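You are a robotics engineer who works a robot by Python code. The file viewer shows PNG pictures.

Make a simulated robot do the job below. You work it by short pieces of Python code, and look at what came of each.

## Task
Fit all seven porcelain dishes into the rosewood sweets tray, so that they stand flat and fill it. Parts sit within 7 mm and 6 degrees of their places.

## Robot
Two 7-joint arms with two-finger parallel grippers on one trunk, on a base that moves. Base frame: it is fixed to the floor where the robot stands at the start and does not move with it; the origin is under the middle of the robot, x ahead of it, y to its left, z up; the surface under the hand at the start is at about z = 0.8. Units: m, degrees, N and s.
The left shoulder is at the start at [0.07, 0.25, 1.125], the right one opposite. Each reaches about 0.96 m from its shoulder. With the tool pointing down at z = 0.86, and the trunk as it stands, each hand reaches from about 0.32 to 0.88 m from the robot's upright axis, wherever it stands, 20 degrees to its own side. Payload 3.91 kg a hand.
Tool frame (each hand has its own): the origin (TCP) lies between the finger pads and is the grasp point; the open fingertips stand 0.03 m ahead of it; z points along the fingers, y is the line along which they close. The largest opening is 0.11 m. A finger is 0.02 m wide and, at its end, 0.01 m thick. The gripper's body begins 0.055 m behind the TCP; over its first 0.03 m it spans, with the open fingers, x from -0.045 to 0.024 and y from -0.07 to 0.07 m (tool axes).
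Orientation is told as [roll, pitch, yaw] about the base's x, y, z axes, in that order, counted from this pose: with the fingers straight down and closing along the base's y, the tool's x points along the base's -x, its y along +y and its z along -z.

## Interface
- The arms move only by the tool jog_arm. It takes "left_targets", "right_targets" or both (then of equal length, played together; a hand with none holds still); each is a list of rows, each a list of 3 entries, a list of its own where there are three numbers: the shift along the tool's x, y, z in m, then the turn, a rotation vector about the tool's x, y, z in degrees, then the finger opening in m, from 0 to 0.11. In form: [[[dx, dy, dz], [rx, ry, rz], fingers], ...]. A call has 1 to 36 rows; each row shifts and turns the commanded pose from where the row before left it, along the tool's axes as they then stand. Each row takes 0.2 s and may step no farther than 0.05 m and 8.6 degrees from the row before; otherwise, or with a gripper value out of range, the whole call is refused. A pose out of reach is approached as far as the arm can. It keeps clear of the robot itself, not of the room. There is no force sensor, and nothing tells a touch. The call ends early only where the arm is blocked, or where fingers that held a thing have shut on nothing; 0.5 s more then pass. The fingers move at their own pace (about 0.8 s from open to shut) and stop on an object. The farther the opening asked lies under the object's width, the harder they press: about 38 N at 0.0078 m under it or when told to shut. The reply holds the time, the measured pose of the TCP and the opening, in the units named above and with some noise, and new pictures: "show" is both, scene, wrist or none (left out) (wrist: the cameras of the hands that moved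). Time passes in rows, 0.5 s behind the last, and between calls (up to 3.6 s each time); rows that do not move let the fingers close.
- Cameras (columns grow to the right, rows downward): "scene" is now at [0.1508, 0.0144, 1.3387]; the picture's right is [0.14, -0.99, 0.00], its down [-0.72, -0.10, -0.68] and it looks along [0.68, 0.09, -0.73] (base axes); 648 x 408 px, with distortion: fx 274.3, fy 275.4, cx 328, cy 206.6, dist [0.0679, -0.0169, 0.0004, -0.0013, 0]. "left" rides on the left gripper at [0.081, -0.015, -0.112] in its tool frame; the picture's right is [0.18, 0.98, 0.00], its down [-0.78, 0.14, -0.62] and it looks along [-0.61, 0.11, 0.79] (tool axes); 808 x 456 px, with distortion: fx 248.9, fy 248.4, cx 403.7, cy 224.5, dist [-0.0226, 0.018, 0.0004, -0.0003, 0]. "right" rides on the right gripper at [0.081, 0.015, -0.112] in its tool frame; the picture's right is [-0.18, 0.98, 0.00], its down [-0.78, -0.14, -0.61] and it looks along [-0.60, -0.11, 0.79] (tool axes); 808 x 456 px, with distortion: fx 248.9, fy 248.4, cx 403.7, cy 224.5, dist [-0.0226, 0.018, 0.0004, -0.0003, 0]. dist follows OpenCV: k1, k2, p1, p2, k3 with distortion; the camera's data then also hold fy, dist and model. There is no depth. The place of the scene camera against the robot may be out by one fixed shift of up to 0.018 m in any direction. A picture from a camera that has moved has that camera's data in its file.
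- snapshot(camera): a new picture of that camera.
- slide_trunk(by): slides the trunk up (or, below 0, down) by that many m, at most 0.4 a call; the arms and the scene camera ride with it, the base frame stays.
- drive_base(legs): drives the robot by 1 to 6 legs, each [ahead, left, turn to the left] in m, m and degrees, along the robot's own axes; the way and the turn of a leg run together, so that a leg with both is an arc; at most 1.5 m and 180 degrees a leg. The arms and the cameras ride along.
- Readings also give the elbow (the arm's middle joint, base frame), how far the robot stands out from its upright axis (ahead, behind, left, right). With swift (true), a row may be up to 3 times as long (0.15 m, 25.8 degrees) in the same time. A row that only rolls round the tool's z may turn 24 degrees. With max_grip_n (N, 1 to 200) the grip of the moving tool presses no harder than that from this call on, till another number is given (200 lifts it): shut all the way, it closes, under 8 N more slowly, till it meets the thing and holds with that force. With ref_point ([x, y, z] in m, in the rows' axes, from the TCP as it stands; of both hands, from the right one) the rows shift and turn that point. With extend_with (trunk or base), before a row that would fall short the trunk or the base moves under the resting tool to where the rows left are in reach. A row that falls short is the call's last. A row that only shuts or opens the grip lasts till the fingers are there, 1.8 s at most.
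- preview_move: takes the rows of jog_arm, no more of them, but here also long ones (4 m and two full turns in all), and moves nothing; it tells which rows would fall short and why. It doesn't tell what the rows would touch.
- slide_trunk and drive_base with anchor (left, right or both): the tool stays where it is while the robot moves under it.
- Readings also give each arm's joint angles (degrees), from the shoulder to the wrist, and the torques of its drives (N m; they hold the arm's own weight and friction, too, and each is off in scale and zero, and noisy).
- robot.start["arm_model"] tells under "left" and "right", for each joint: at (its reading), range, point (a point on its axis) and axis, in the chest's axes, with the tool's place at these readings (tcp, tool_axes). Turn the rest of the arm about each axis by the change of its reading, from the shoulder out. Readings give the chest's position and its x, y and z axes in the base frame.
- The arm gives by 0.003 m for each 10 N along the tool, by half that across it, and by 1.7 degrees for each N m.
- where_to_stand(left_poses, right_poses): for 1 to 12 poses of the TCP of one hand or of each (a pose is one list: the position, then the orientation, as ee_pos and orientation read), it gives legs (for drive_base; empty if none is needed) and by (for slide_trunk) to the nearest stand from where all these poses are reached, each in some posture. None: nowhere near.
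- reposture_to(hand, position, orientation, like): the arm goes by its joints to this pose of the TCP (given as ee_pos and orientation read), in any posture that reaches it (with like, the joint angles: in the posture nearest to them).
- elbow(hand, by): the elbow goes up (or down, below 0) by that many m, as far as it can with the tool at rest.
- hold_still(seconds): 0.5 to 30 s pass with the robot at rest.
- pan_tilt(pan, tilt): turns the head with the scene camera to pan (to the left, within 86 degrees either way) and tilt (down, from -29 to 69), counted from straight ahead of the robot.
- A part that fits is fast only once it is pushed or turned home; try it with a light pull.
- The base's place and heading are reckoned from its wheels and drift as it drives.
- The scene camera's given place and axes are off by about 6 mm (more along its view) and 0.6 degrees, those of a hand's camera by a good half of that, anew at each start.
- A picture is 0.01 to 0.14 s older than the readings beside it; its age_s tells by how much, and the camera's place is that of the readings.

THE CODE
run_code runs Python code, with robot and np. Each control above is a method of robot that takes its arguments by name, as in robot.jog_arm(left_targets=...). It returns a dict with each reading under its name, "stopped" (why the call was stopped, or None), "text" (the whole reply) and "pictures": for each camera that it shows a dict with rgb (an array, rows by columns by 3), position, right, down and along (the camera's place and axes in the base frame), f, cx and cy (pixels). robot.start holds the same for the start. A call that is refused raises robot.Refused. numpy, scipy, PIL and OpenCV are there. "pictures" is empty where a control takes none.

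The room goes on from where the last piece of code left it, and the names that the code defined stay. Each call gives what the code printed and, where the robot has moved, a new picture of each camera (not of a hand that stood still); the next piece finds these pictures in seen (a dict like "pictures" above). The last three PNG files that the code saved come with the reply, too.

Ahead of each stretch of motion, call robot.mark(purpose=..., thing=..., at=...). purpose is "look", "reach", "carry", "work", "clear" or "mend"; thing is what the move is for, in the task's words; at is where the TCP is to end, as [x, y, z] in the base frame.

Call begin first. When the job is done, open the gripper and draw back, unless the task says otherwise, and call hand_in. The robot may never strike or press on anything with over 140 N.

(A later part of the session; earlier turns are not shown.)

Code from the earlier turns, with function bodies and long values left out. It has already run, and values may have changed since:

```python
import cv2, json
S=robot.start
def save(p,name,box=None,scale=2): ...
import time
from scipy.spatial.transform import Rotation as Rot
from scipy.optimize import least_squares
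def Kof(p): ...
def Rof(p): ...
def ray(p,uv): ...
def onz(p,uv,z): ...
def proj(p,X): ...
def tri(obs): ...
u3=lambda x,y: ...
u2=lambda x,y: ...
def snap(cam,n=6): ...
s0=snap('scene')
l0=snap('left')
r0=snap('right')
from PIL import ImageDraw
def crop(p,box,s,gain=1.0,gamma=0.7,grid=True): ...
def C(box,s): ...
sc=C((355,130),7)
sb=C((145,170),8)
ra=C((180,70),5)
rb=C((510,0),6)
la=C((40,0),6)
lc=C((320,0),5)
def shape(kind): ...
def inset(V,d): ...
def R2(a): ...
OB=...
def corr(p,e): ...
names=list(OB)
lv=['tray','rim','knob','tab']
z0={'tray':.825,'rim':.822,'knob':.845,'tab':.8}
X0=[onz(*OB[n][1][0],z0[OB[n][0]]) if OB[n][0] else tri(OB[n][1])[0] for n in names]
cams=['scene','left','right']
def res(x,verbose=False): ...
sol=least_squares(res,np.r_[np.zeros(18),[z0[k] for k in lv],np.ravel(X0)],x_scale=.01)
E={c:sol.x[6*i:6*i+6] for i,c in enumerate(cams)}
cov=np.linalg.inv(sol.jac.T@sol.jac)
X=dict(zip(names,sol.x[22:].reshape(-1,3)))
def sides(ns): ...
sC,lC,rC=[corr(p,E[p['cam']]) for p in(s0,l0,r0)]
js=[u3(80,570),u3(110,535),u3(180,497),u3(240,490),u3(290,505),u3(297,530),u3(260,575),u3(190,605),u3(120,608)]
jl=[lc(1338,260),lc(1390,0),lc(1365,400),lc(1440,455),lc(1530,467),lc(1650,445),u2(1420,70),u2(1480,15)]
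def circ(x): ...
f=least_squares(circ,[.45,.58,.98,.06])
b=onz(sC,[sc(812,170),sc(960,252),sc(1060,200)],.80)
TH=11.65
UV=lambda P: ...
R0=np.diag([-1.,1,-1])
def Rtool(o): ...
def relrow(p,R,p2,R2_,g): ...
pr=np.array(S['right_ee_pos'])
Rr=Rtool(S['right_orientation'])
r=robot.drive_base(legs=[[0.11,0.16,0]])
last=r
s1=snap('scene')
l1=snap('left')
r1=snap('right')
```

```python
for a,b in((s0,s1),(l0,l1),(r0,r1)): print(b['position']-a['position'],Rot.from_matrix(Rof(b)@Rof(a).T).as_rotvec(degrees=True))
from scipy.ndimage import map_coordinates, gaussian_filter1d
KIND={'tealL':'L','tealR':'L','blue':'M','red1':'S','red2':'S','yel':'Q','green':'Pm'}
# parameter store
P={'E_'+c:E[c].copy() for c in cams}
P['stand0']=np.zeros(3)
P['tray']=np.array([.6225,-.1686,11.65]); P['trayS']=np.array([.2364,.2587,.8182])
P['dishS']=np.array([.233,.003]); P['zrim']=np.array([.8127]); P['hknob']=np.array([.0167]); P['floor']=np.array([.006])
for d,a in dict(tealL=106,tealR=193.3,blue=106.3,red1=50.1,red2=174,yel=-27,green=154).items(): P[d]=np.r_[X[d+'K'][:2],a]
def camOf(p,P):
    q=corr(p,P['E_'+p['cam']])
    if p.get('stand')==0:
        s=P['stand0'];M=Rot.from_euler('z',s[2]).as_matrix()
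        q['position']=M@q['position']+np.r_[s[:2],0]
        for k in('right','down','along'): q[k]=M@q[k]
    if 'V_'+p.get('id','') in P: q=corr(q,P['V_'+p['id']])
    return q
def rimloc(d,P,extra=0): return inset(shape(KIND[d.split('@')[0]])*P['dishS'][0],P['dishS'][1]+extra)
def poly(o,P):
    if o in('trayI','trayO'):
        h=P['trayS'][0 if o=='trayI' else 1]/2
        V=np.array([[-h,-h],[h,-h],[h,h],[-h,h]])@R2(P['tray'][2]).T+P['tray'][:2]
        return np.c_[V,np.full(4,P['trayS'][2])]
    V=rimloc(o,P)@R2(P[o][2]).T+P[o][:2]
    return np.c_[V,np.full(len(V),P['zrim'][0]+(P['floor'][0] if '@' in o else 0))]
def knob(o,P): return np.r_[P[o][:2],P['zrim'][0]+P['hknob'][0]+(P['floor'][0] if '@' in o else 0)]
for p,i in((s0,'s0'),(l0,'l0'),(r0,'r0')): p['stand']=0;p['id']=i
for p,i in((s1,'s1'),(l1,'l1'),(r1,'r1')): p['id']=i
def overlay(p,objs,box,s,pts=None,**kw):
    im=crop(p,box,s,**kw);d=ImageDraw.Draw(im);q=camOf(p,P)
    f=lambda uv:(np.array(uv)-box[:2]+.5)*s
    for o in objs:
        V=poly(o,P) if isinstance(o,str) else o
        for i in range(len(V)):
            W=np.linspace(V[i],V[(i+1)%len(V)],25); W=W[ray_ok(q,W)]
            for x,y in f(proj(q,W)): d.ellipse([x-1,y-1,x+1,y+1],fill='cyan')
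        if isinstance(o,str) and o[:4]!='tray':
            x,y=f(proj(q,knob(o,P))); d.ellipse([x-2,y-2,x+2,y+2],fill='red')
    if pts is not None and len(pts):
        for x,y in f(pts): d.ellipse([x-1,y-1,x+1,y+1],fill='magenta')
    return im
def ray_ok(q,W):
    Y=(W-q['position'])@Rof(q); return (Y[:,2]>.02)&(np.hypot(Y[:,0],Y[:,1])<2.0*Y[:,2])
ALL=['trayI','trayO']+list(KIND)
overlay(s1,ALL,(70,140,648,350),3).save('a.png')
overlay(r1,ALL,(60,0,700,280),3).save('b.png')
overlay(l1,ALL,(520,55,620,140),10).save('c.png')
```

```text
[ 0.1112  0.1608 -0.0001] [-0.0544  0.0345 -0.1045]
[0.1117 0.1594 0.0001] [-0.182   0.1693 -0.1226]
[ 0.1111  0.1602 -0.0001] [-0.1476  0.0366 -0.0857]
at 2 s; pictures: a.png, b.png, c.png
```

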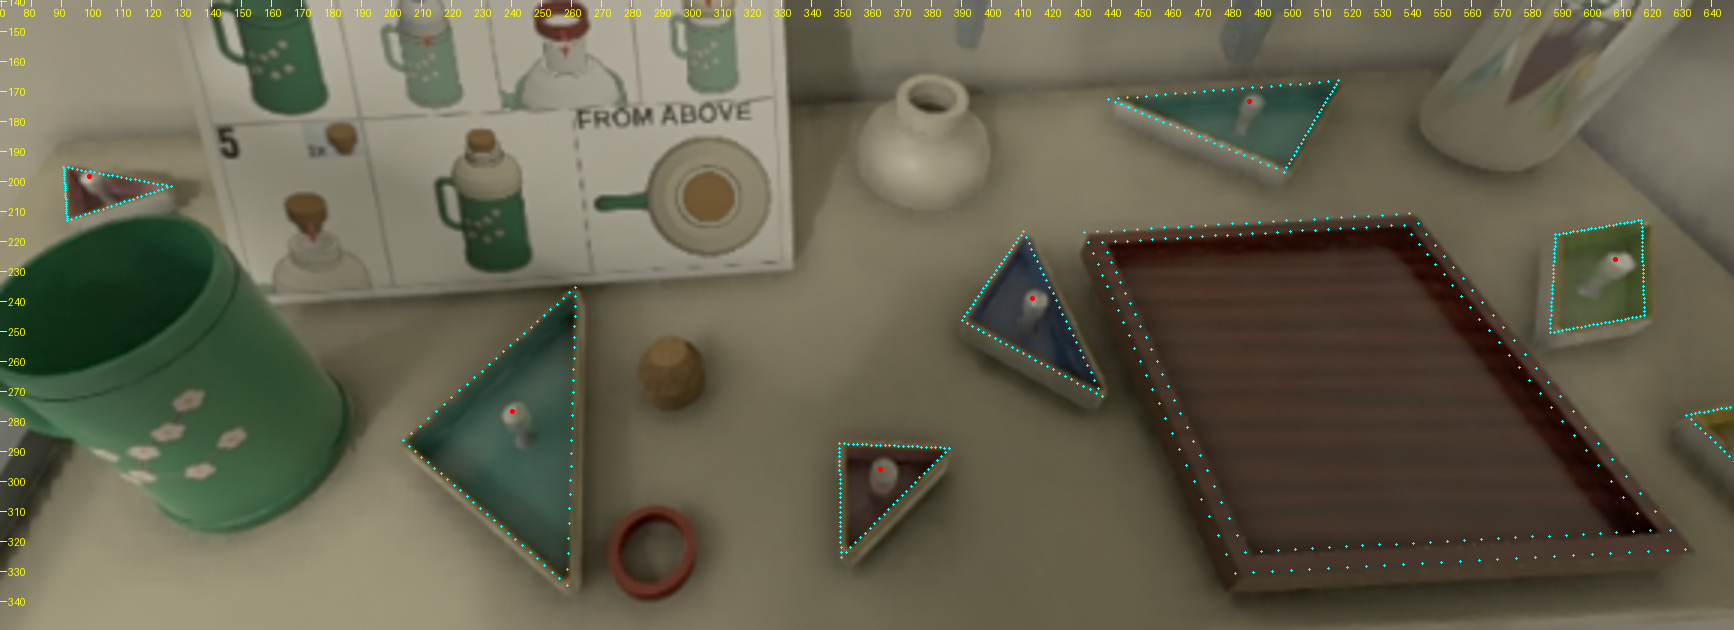

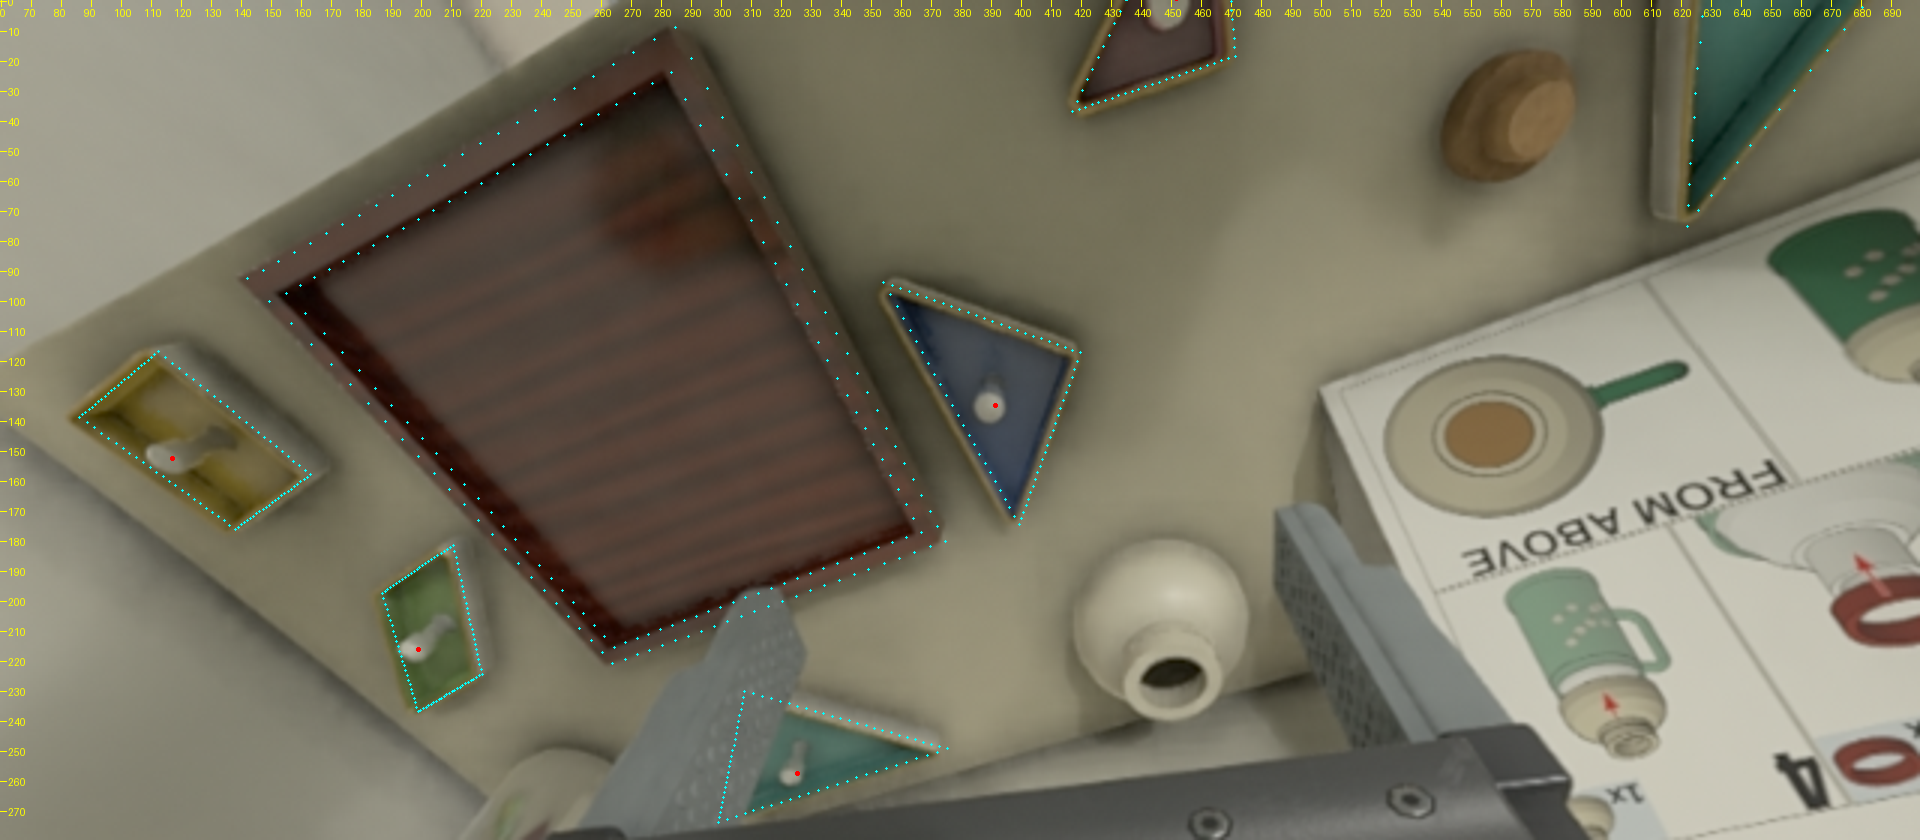

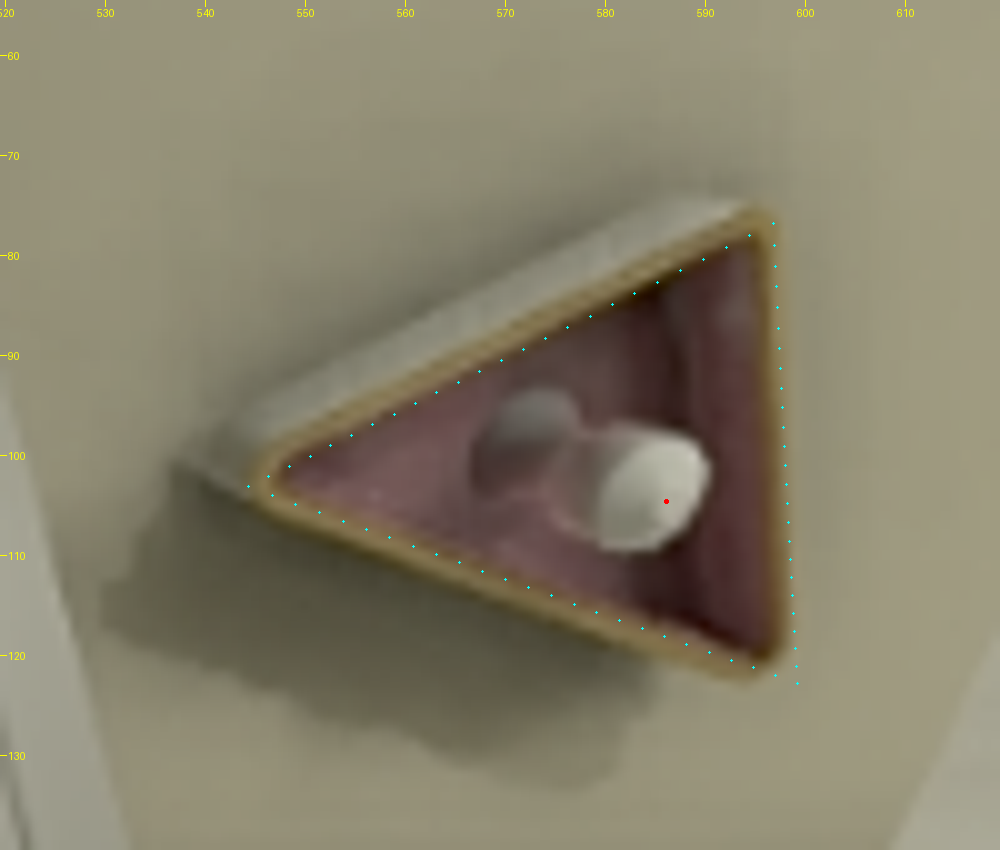

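```python
from scipy.special import erf
# nominal camera in tool
def camtool(h):
    sg=1 if h=='right' else -1
    rt=np.array([-.179*sg,.9838,0]); al=np.array([-.6055,-.1102*sg,.7882]); al-=rt*(al@rt); al/=np.linalg.norm(al); rt/=np.linalg.norm(rt)
    return np.array([.081,.0147*sg,-.112]),np.stack([rt,np.cross(al,rt),al],1)
def tcp_of(p):
    t,Rc=camtool(p['cam']); R=Rof(p)@Rc.T
    return p['position']-R@t,R
def eul(R): return Rot.from_matrix(R@R0).as_euler('xyz',degrees=True)
for p in(l0,r0,l1,r1): p['g']=.11; t,R=tcp_of(p); print(t,eul(R))
def mask_of(p):
    H,W=p['rgb'].shape[:2]; m=np.ones((H,W),np.uint8)
    if p['cam']!='scene':
        body={'right':[(165,456),(165,415),(218,325),(243,276),(575,240),(597,290),(645,400),(640,456)],'left':[(150,456),(120,410),(185,275),(210,228),(567,275),(592,325),(652,440),(650,456)]}[p['cam']]
        cv2.fillPoly(m,[np.array(body,np.int32)],0)
        t,R=tcp_of(p); g=p['g']/2; q=corr(p,P['E_'+p['cam']])
        for sg in(1,-1):
            B=np.array([[x,sg*y,z] for x in(-.011,.011) for y,z in((g,.031),(g+.011,.031),(g+.017,0),(g,-.055),(g+.02,-.055))])
            cv2.fillConvexPoly(m,cv2.convexHull(proj(q,B@R.T+t).astype(np.int32)),0)
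    for pl in p.get('hide',[]): cv2.fillPoly(m,[np.array(pl,np.int32)],0)
    m[:1]=0;m[-1:]=0;m[:,:1]=0;m[:,-1:]=0
    return cv2.erode(m,np.ones((5,5),np.uint8))
RW=.003
def find_edges(p,q,V,kind,rng=3,seg=.008,end=.008,m=None,yellow=False):
    """V: 3D polygon (CCW). returns list of (edge index, uv, width)"""
    img=np.asarray(p['rgb'],np.float32); m=mask_of(p) if m is None else m; H,W=m.shape; out=[]
    N=np.cross(V[1]-V[0],V[2]-V[1]);N/=np.linalg.norm(N)
    for i in range(len(V)):
        a,b=V[i],V[(i+1)%len(V)];Ln=np.linalg.norm(b-a);e=(b-a)/Ln;n=np.cross(e,N)
        k=max(2,int((Ln-2*end)/seg))
        for t in end+(np.arange(k)+.5)*(Ln-2*end)/k:
            c=a+e*t
            if not ray_ok(q,c[None])[0]: continue
            u=proj(q,c)
            if not(3<u[0]<W-4 and 3<u[1]<H-4): continue
            de=proj(q,c+e*1e-4)-u;de/=np.linalg.norm(de);dn=(proj(q,c+n*1e-4)-u)/1e-4
            nn=np.array([-de[1],de[0]]);sc_=dn@nn
            if sc_<0: nn=-nn;sc_=-sc_
            w=RW*sc_ if kind=='rim' else 0
            s=np.arange(-(rng+w/2+4),rng+w/2+4.01,.25)
            base=proj(q,c+np.linspace(-seg/2,seg/2,9)[:,None]*e)
            G=base[:,None]+s[None,:,None]*nn
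            core=np.abs(s)<w/2+2
            if map_coordinates(m,[G[:,core,1],G[:,core,0]],order=0,cval=0).min()==0: continue
            pr=np.stack([map_coordinates(img[...,ch],[G[...,1],G[...,0]],order=1,mode='nearest').mean(0) for ch in range(3)],1)
            ok=np.abs(s)<=rng
            if kind=='rim':
                g=pr[:,0]-(.55 if yellow else .85)*pr[:,2]
                sh=w/2+1.5; gs=gaussian_filter1d(g,max(w/4,.4)*4)
                lo=np.interp(s-sh,s,g);hi=np.interp(s+sh,s,g)
                rid=gs-.5*np.maximum(lo,hi)-.25*(lo+hi)
                j=np.argmax(np.where(ok,rid,-1e9))
                if rid[j]<2 or abs(s[j])>rng-.3: continue
                win=np.abs(s-s[j])<w/2+2.2; ss=s[win];Y=pr[win];best=None
                for ww in([w] if w<3.5 else np.linspace(.7*w,1.3*w,7)):
                  for s0_ in s[j]+np.arange(-1.2,1.21,.1):
                    A1=.5+.5*erf((ss-s0_+ww/2)/(1.414*.75));A2=.5+.5*erf((ss-s0_-ww/2)/(1.414*.75))
                    A=np.c_[1-A1,A1-A2,A2];co=np.linalg.solve(A.T@A,A.T@Y);er=((A@co-Y)**2).sum()
                    if w<3.5: er+=.5*((co[1]-co[1].sum()*np.array([.45,.37,.18]))**2).sum()
                    if best is None or er<best[0]: best=(er,s0_,ww,co)
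                gc=best[3][1]
                if abs(best[1]-s[j])>1.15 or gc[0]<gc[1]*.98 or gc[2]>.85*gc[1]: continue
                out.append((i,base[4]+best[1]*nn,best[2]/sc_,sc_))
            else:
                gr=np.linalg.norm(gaussian_filter1d(np.sqrt(np.maximum(pr,0)),2,axis=0,order=1),axis=1)
                j=np.argmax(np.where(ok,gr,-1))
                if abs(s[j])>rng-.3 or gr[j]<.08: continue
                dj=.5*(gr[j-1]-gr[j+1])/(gr[j-1]-2*gr[j]+gr[j+1])
                out.append((i,base[4]+(s[j]+.25*dj)*nn,0,sc_))
    return out
VIEWS={}; MEAS={}; KN={}
def measure(p,objs,rng=3):
    VIEWS[p['id']]=p; q=camOf(p,P); m=mask_of(p)
    P.setdefault('V_'+p['id'],np.zeros(6))
    for o in objs:
        tr=o[:4]=='tray'
        ed=find_edges(p,q,poly(o,P),'edge' if tr else 'rim',rng,seg=.016 if tr else .009,m=m,yellow=o[:3]=='yel')
        if len(ed)>=3: MEAS[p['id'],o]=(np.array([e[0] for e in ed]),np.array([e[1] for e in ed]),np.array([e[2:] for e in ed]))
        else: MEAS.pop((p['id'],o),None)
def undist(p,uv):
    n=cv2.undistortPointsIter(np.array(uv,float).reshape(-1,1,2),Kof(p),np.array(p['dist']),None,None,(3,30,1e-9)).reshape(-1,2)
    return np.c_[n,np.ones(len(n))]
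def edge_res(q,V,idx,n):
    Rq=np.stack([q['right'],q['down'],q['along']],1)
    Y=(V-q['position'])@Rq; Ln=np.cross(Y,np.roll(Y,-1,0)); Ln/=np.hypot(Ln[:,0],Ln[:,1])[:,None]
    return (Ln[idx]*n).sum(1)*q['f']
EXTRA=[]
def solve(free=None,views=None,verbose=True):
    free=list(P) if free is None else free
    ms={k:(v[0],undist(VIEWS[k[0]],v[1])) for k,v in MEAS.items() if views is None or k[0] in views}
    kn={k:v for k,v in KN.items() if views is None or k[0] in views}
    ids=sorted({k[0] for k in ms}|{k[0] for k in kn}); obs=sorted({k[1] for k in ms})
    sz=np.cumsum([0]+[len(P[k]) for k in free]); x0=np.concatenate([P[k] for k in free])
    sc_=np.concatenate([[.001,.001,.3] if (k.split('@')[0] in KIND or k=='tray') else np.full(len(P[k]),.001) for k in free])
    def un(y):
        x=x0+y*sc_; Q=dict(P); Q.update({k:x[sz[i]:sz[i+1]] for i,k in enumerate(free)}); return Q
    rob=lambda r:np.sign(r)*np.sqrt(np.log1p(r*r))
    def f(y,show=False):
        Q=un(y); cs={i:camOf(VIEWS[i],Q) for i in ids}; pl={o:poly(o,Q) for o in obs}; r=[]
        for (i,o),(idx,n) in ms.items():
            e=edge_res(cs[i],pl[o],idx,n); r.append(rob(e/.5)*.6)
            if show and (show is True or i in show): print(' ',i,o,len(e),'med|e| %.2f'%np.median(np.abs(e)),[round(float(np.median(e[idx==j])),1) for j in np.unique(idx)])
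        for (i,o),uv in kn.items():
            e=proj(cs[i],knob(o,Q))-uv; r.append(e/1.)
            if show and (show is True or i in show): print('  knob',i,o,e.round(1))
        r+=[Q['E_scene']/np.r_[[.01]*3,[.009]*3],Q['stand0']/[.005,.005,.01]]
        for c in('left','right'): r.append(Q['E_'+c]/np.r_[[.0025]*3,[.005]*3])
        for i in ids: r.append(Q['V_'+i]/np.r_[[.0005]*3,[.0015]*3])
        for ex in EXTRA: r.append(np.atleast_1d(ex(Q)))
        r.append(y*.01)
        return np.concatenate(r)
    s=least_squares(f,np.zeros(len(x0)),diff_step=None,max_nfev=25,ftol=1e-5)
    if verbose: f(s.x,verbose)
    P.update(un(s.x)); sd=np.sqrt(np.diag(np.linalg.inv(s.jac.T@s.jac)))*sc_
    global SD; SD={k:sd[sz[i]:sz[i+1]] for i,k in enumerate(free)}
    return s.cost
def report(keys=None):
    for k in keys or P:
        if k[:2] in('E_','V_'): print(k,(P[k][:3]*1e3).round(1),np.degrees(P[k][3:]).round(2),'sd',(SD[k][:3]*1e3).round(1) if k in SD else '')
        else: print(k,P[k],'sd',SD.get(k))
for d in KIND:
    for p,uv in OB[d+'K'][1]: KN[p['id'],d]=uv
t0=time.time()
for rng in(4,2.5):
    for p,ob in((s0,[o for o in ALL if o!='red2']),(l0,['trayI','trayO','blue','tealL','tealR','red2']),(r0,['trayI','trayO','blue','tealL','red1','yel']),(s1,ALL),(r1,[o for o in ALL if o!='red2']),(l1,['red2'])): measure(p,ob,rng)
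    print(solve(verbose=rng<3),time.time()-t0)
report()
```

```text
[0.6092 0.3716 1.1134] [-0.0235  0.0961 -0.0334]
[ 0.4925 -0.0977  1.1162] [-0.0371  0.0614 -0.0398]
[0.7206 0.5305 1.1132] [-0.2057  0.2651 -0.1567]
[0.6035 0.0621 1.1161] [-0.1848  0.0978 -0.1257]
98.53924225805271 4.3432066440582275
  s0 trayI 39 med|e| 0.08 [0.0, -0.1, -0.1, -0.1]
  s0 trayO 58 med|e| 0.09 [0.0, -0.0, 0.0, -0.1]
  s0 tealL 43 med|e| 0.18 [0.1, -0.1, -0.0]
  s0 tealR 30 med|e| 0.33 [1.6, 0.3, 0.1]
  s0 blue 19 med|e| 0.17 [0.5, 0.1]
  s0 red1 18 med|e| 0.16 [0.1, 0.2, -0.2]
  s0 yel 10 med|e| 0.27 [-0.1, -0.3, -1.8]
  s0 green 28 med|e| 0.21 [-0.3, -0.1, -0.1, 0.5]
  l0 trayI 16 med|e| 0.30 [0.2, -0.3]
  l0 trayO 19 med|e| 0.12 [-0.1, 0.1]
  l0 blue 35 med|e| 0.07 [0.0, -0.0, -0.1]
  l0 tealL 28 med|e| 0.15 [-0.2, -0.1]
  l0 tealR 45 med|e| 0.14 [-0.1, -0.1, -0.3]
  l0 red2 18 med|e| 0.19 [-0.2, 0.0, -0.2]
  r0 trayI 47 med|e| 0.11 [-0.1, -0.1, 0.0, -0.1]
  r0 trayO 44 med|e| 0.06 [-0.0, -0.0, -0.0, 0.0]
  r0 blue 17 med|e| 0.08 [1.1, 0.1]
  r0 tealL 26 med|e| 0.23 [0.1, -0.0]
  r0 red1 21 med|e| 0.17 [0.2, 0.0, 0.2]
  r0 yel 22 med|e| 0.27 [-1.3, -0.2, 0.0, -1.9]
  s1 trayI 52 med|e| 0.06 [0.1, -0.1, 0.0, 0.0]
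  s1 trayO 46 med|e| 0.08 [0.0, -0.1, 0.1, 0.1]
  s1 tealL 52 med|e| 0.18 [0.2, 0.6, 0.0]
  s1 tealR 51 med|e| 0.16 [0.0, 0.3, 0.1]
  s1 blue 35 med|e| 0.13 [-0.1, -0.0, 0.2]
  s1 red1 20 med|e| 0.18 [-0.1, -0.3, 0.2]
  s1 red2 8 med|e| 0.29 [-0.2, 0.2]
  s1 green 32 med|e| 0.16 [-0.1, 0.2, -0.2, 0.1]
  r1 trayI 45 med|e| 0.06 [0.0, -0.2, 0.0, 0.1]
  r1 trayO 38 med|e| 0.09 [0.0, 0.3, -0.1, -0.1]
  r1 tealL 15 med|e| 0.09 [-0.0, 0.1]
  r1 tealR 11 med|e| 0.07 [-0.1, 0.0]
  r1 blue 35 med|e| 0.08 [-0.2, -0.1, -0.0]
  r1 red1 9 med|e| 0.16 [0.2, -0.0]
  r1 yel 23 med|e| 0.13 [0.4, -0.2, 0.0, -0.1]
  r1 green 31 med|e| 0.08 [0.0, -0.1, 0.1, -0.1]
  l1 red2 20 med|e| 0.14 [0.1, -0.1, -0.2]
  knob s0 tealL [-0.6  0. ]
  knob l0 tealL [ 0.3 -0.4]
  knob r0 tealL [-0.3 -0.4]
  knob s0 tealR [ 0.1 -0.1]
  knob l0 tealR [0.9 0.4]
  knob s0 blue [ 0.1 -0.4]
  knob l0 blue [-0.1  0.4]
  knob s0 red1 [-0.2 -0.1]
  knob r0 red1 [0.2 0.6]
  knob l0 red2 [-0.5  0.9]
  knob s0 yel [-0.2 -0.3]
  knob r0 yel [-0.3  0. ]
  knob s0 green [-0.1 -0.1]
48.8912705610313 6.77862548828125
E_scene [ 7.   8.9 12.2] [-0.1  -0.13  0.75] sd [2.3 2.5 2.8]
E_left [-0.9  1.2  1.8] [-0.17  0.13 -0.15] sd [2.3 2.  1.9]
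E_right [ 0.5 -1.  -2.8] [-0.01 -0.01 -0.2 ] sd [2.3 1.9 1.9]
stand0 [-0.0006 -0.0022 -0.0001] sd [0.0012 0.0016 0.0014]
tray [ 0.6214 -0.1697 11.511 ] sd [0.0025 0.0039 0.1991]
trayS [0.2353 0.2575 0.821 ] sd [0.0019 0.002  0.0036]
dishS [0.2399 0.0032] sd [0.0026 0.0003]
zrim [0.8163] sd [0.0036]
hknob [0.0157] sd [0.0006]
floor [0.006] sd [0.1]
tealL [  0.5084   0.3766 106.2028] sd [0.002  0.002  0.2521]
tealR [  0.8899  -0.1773 193.2211] sd [0.0037 0.0042 0.3317]
blue [  0.6439   0.0299 105.9639] sd [0.0022 0.0027 0.2982]
red1 [ 0.4992  0.1351 49.6932] sd [0.0021 0.0022 0.5486]
red2 [  0.6765   0.7886 173.7184] sd [0.0027 0.0047 0.7054]
yel [  0.5918  -0.4249 -27.1249] sd [0.003  0.0058 0.8253]
green [  0.7331  -0.3838 153.1368] sd [0.0032 0.0055 0.3585]
V_s0 [-0.1 -0.  -0. ] [0.02 0.01 0.04] sd [0.5 0.5 0.5]
V_l0 [-0.1 -0.1  0.1] [ 0.01  0.   -0.03] sd [0.5 0.5 0.5]
V_r0 [ 0.   0.2 -0.2] [-0.03  0.01 -0.02] sd [0.5 0.5 0.4]
V_s1 [0.1 0.  0.1] [-0.02 -0.01 -0.01] sd [0.5 0.5 0.5]
V_r1 [ 0.  -0.2  0.1] [ 0.03 -0.01 -0.  ] sd [0.5 0.5 0.4]
V_l1 [0.  0.1 0. ] [-0.02  0.01  0.02] sd [0.5 0.5 0.5]
at 2 s; pictures: none, as the robot has not moved
```

```python
LOG=[]
def now(h):
    p=robot.snapshot(camera=h)['pictures'][h]; p=dict(p); p['cam']=h
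    return tcp_of(p)
GR={'left':.11,'right':.11}; YAW={'left':0.,'right':0.}
def rounded(pts,rad):
    pts=[np.array(p,float) for p in pts]; out=[pts[0]]
    for i in range(1,len(pts)-1):
        a,b,c=pts[i-1:i+2]; la_,lc_=np.linalg.norm(a-b),np.linalg.norm(c-b)
        r_=rad[i-1] if np.ndim(rad) else rad
        A=b+(a-b)/la_*min(r_,la_*.5);Cc=b+(c-b)/lc_*min(r_,lc_*.5)
        out+=[(1-t)**2*A+2*t*(1-t)*b+t*t*Cc for t in np.linspace(0,1,15)]
    return np.array(out+[pts[-1]])
def plan(h,way,yaw=None,g=None,step=.045,rad=.04,tilt=(0,0),turn=(0,1),gspan=(0,.7),nmin=2,start=None,Rend=None):
    p0,Ra=start or now(h); e0=eul(Ra); e0[2]+=360*round((YAW[h]-e0[2])/360)
    if Rend is not None:
        e1=eul(Rend); e1[2]+=360*round(((e0[2] if yaw is None else yaw)-e1[2])/360)
    else: e1=np.r_[tilt,e0[2] if yaw is None else yaw]
    g=GR[h] if g is None else g
    W=rounded([p0]+list(way),rad); s=np.r_[0,np.cumsum(np.linalg.norm(np.diff(W,axis=0),axis=1))]
    for n in range(nmin,60):
        k=np.arange(n)+.5; v=np.minimum(1,np.minimum(k,n-k)/2.5); f=np.r_[0,np.cumsum(v)/v.sum()]
        pos=np.stack([np.interp(f*s[-1],s,W[:,j]) for j in range(3)],1)
        ft=np.clip((f-turn[0])/(turn[1]-turn[0]),0,1); es=e0+ft[:,None]*(e1-e0)
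        if np.linalg.norm(np.diff(pos,axis=0),axis=1).max()<=step and np.linalg.norm(np.diff(es,axis=0),axis=1).max()<=8.2: break
    gs=GR[h]+np.clip((f-gspan[0])/(gspan[1]-gspan[0]),0,1)*(g-GR[h])
    rows=[relrow(pos[i],Rtool(es[i]),pos[i+1],Rtool(es[i+1]),min(.11,gs[i+1])) for i in range(n)]
    return dict(h=h,rows=rows,yaw=e1[2],g=g,end=pos[-1],e=e1)
def run(pl,pre=(),post=(),**kw):
    h=pl['h']; rows=list(pre)+pl['rows']+list(post)
    r=robot.jog_arm(**{h+'_targets':rows},**kw); GR[h]=rows[-1][2]; YAW[h]=pl['yaw']
    t,R=now(h); global last; last=r; LOG.append((h,t,eul(R),r[h+'_ee_pos'],r[h+'_orientation']))
    print('rows',len(rows),'stopped',r['stopped'],'clock',r['clock']); print(' tcp',t,eul(R).round(2),'err mm',((t-pl['end'])*1e3).round(1),'read',r[h+'_ee_pos'],r[h+'_orientation'],'g',r[h+'_grip_width'])
    print(' q',r[h+'_joint angles'],'elbow',r[h+'_elbow'],'tau',r[h+'_joint torques'],'chest',r['chest position'])
    if r['stopped'] or 'short' in r['text']: print(r['text'])
    return r
def pv(pl): return robot.preview_move(**{pl['h']+'_targets':pl['rows']})['text']
NV=[2]
def view(c,n=5):
    p=snap(c,n); p['id']=c[0]+str(NV[0]); NV[0]+=1
    if c!='scene': p['g']=last[c+'_grip_width']
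    return p
tgt=np.r_[P['tealL'][:2],.895]
pl=plan('right',[np.r_[P['tealL'][:2]+[.005,-.02],.95],tgt],yaw=0,g=.04,rad=.08)
t=pv(pl);print(t)
if t.startswith('every'):
    robot.mark(purpose='reach',thing='large teal dish (near)',at=[float(x) for x in tgt])
    run(pl); r2=view('right')
    overlay(r2,['tealL'],(150,0,700,300),3).save('a.png')
```

```text
every row is in reach
rows 12 stopped None clock 5.3
 tcp [0.507  0.3765 0.8958] [ 0.02 -0.02 -0.14] err mm [-1.4 -0.1  0.8] read [0.5065, 0.3776, 0.8959] [0.0, 0.0, -0.2] g 0.0396
 q [90.7, -12.2, -96.2, 91.3, -89.7, 83.6, -76.5] elbow [0.5683, 0.0132, 1.1283] tau [23.52, 1.96, 9.51, -1.0, 0.19, -0.06, 0.17] chest [0.1153, 0.1618, 1.1256]
at 5 s; pictures: scene, right, a.png
```

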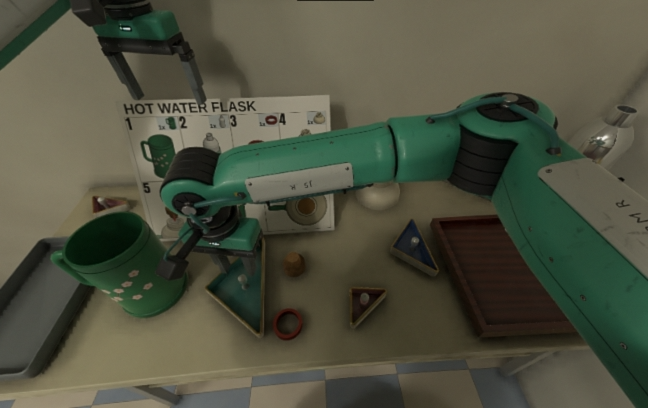

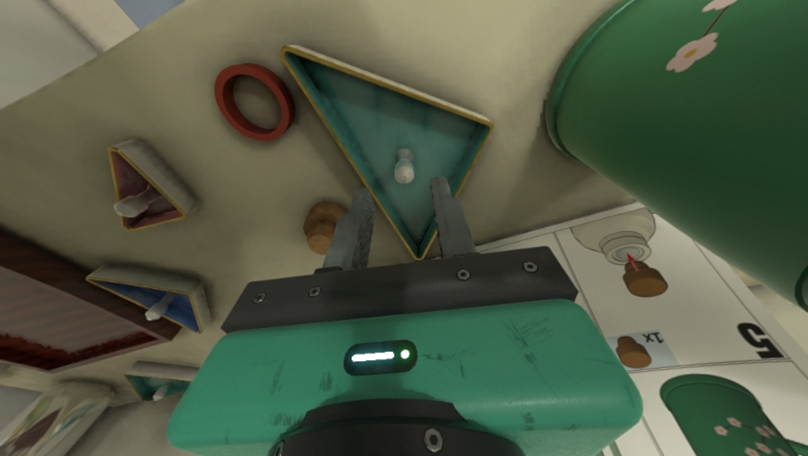

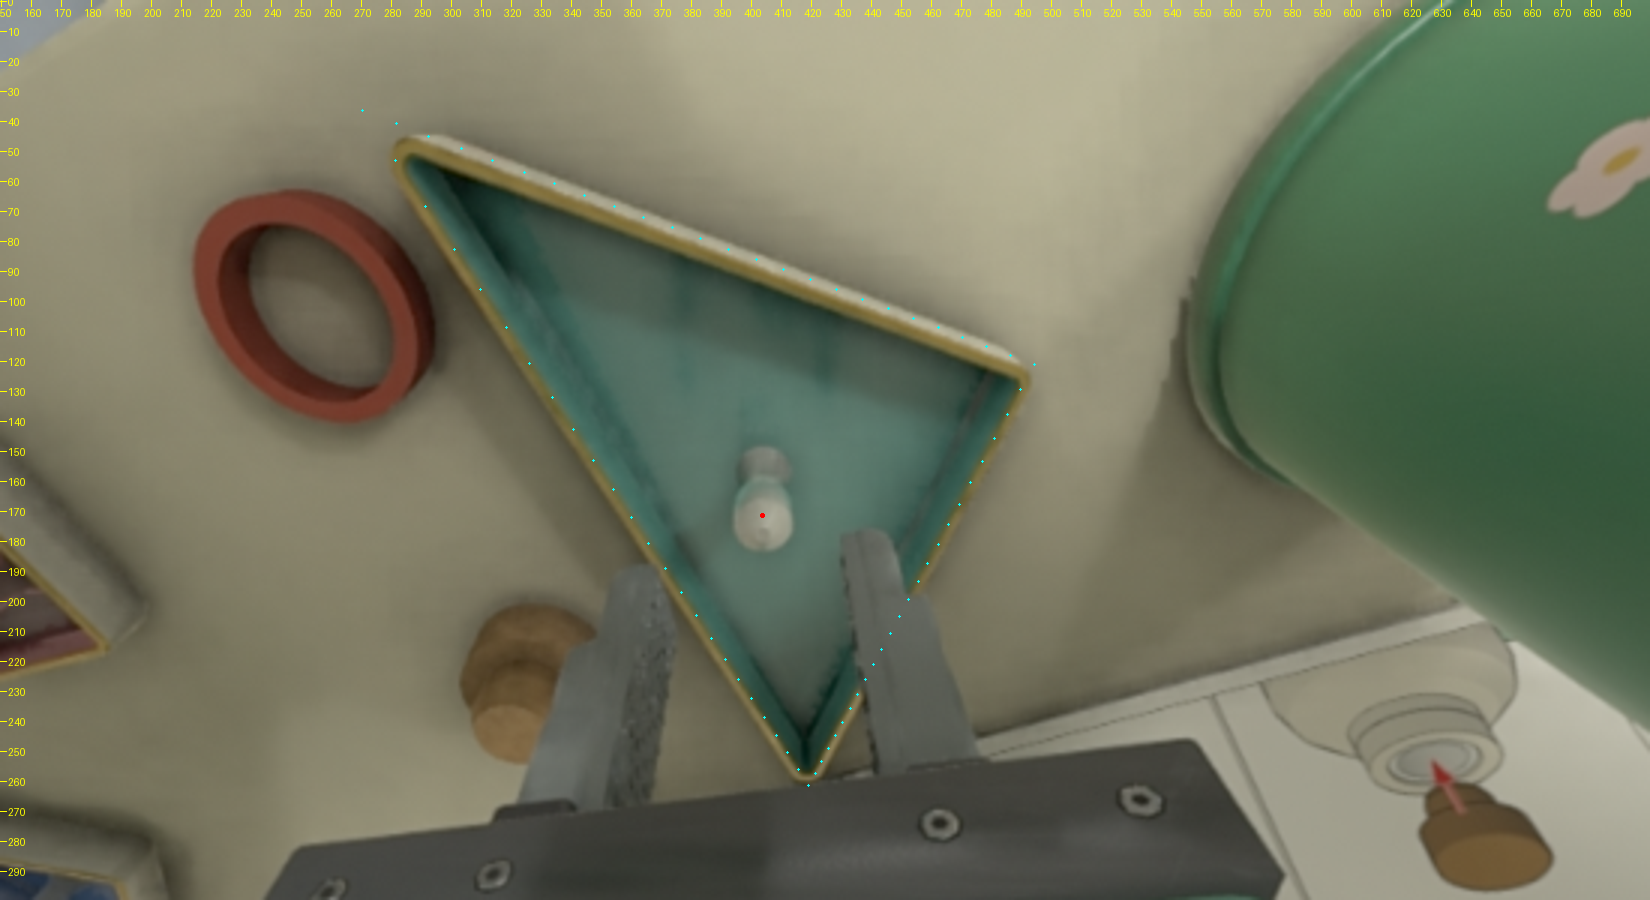

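```python
for rng in(7,3):
    measure(r2,['tealL','blue','red1','trayO'],rng); print(solve(verbose=['r2']))
report([k for k in P if k[:2]!='V_' or k=='V_r2'])
print('rim width',np.median(MEAS['r2','tealL'][2][:,0]))
def fingerpolys(p):
    t,R=tcp_of(p);g=p['g']/2
    return [np.array([[-.01,s*g,.03],[.01,s*g,.03],[.01,s*g,-.04],[-.01,s*g,-.04]])@R.T+t for s in(1,-1)]
overlay(r2,['red1','blue'],(70,125,230,345),6).save('a.png')
overlay(r2,['tealL']+fingerpolys(r2),(310,135,490,280),8).save('b.png')
overlay(r1,fingerpolys(r1),(250,150,570,290),6).save('c.png')
```

```text
r2 tealL 37 med|e| 0.15 [-0.1, -0.2, -0.0]
  r2 blue 34 med|e| 0.15 [-0.2, -0.1, -0.0]
  r2 red1 19 med|e| 0.24 [0.2, 0.4, 0.2]
  r2 trayO 27 med|e| 4.55 [-2.5, -4.7, -0.1]
68.26113728013117
  r2 tealL 33 med|e| 0.16 [-0.1, -0.2, 0.0]
  r2 blue 34 med|e| 0.16 [-0.2, -0.2, -0.0]
  r2 red1 20 med|e| 0.23 [0.2, 0.4, 0.1]
  r2 trayO 25 med|e| 0.07 [0.0, -0.0]
54.79800688485873
E_scene [ 6.   8.1 13.5] [-0.11 -0.05  0.88] sd [2.1 2.1 2. ]
E_left [-1.8  1.9  1.9] [-0.15  0.05 -0.01] sd [1.9 1.9 1.8]
E_right [ 1.1 -1.9 -3.1] [-0.05 -0.03 -0.06] sd [1.9 1.8 1.8]
stand0 [-0.0003 -0.0012 -0.0001] sd [0.0009 0.0011 0.0013]
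tray [ 0.6202 -0.1676 11.3629] sd [0.0023 0.0022 0.1472]
trayS [0.2342 0.2563 0.8227] sd [0.0007 0.0007 0.002 ]
dishS [0.2354 0.0027] sd [0.0017 0.0003]
zrim [0.8181] sd [0.002]
hknob [0.0156] sd [0.0006]
floor [0.006] sd [0.1]
tealL [  0.5096   0.3771 105.9117] sd [0.0019 0.0018 0.1678]
tealR [  0.8874  -0.1758 193.0267] sd [0.0027 0.0025 0.2979]
blue [  0.6432   0.0312 105.8133] sd [0.0021 0.002  0.2523]
red1 [ 0.4992  0.1361 49.7248] sd [0.002  0.0019 0.4067]
red2 [  0.6777   0.7871 173.5017] sd [0.0022 0.0027 0.7297]
yel [  0.5901  -0.4211 -27.214 ] sd [0.0027 0.0027 0.8152]
green [  0.7308  -0.3808 153.0962] sd [0.0027 0.0027 0.3316]
V_r2 [-0.1 -0.2 -0.1] [0.02 0.02 0.01] sd [0.5 0.5 0.4]
rim width 0.003
at 5 s; pictures: a.png, b.png, c.png
```

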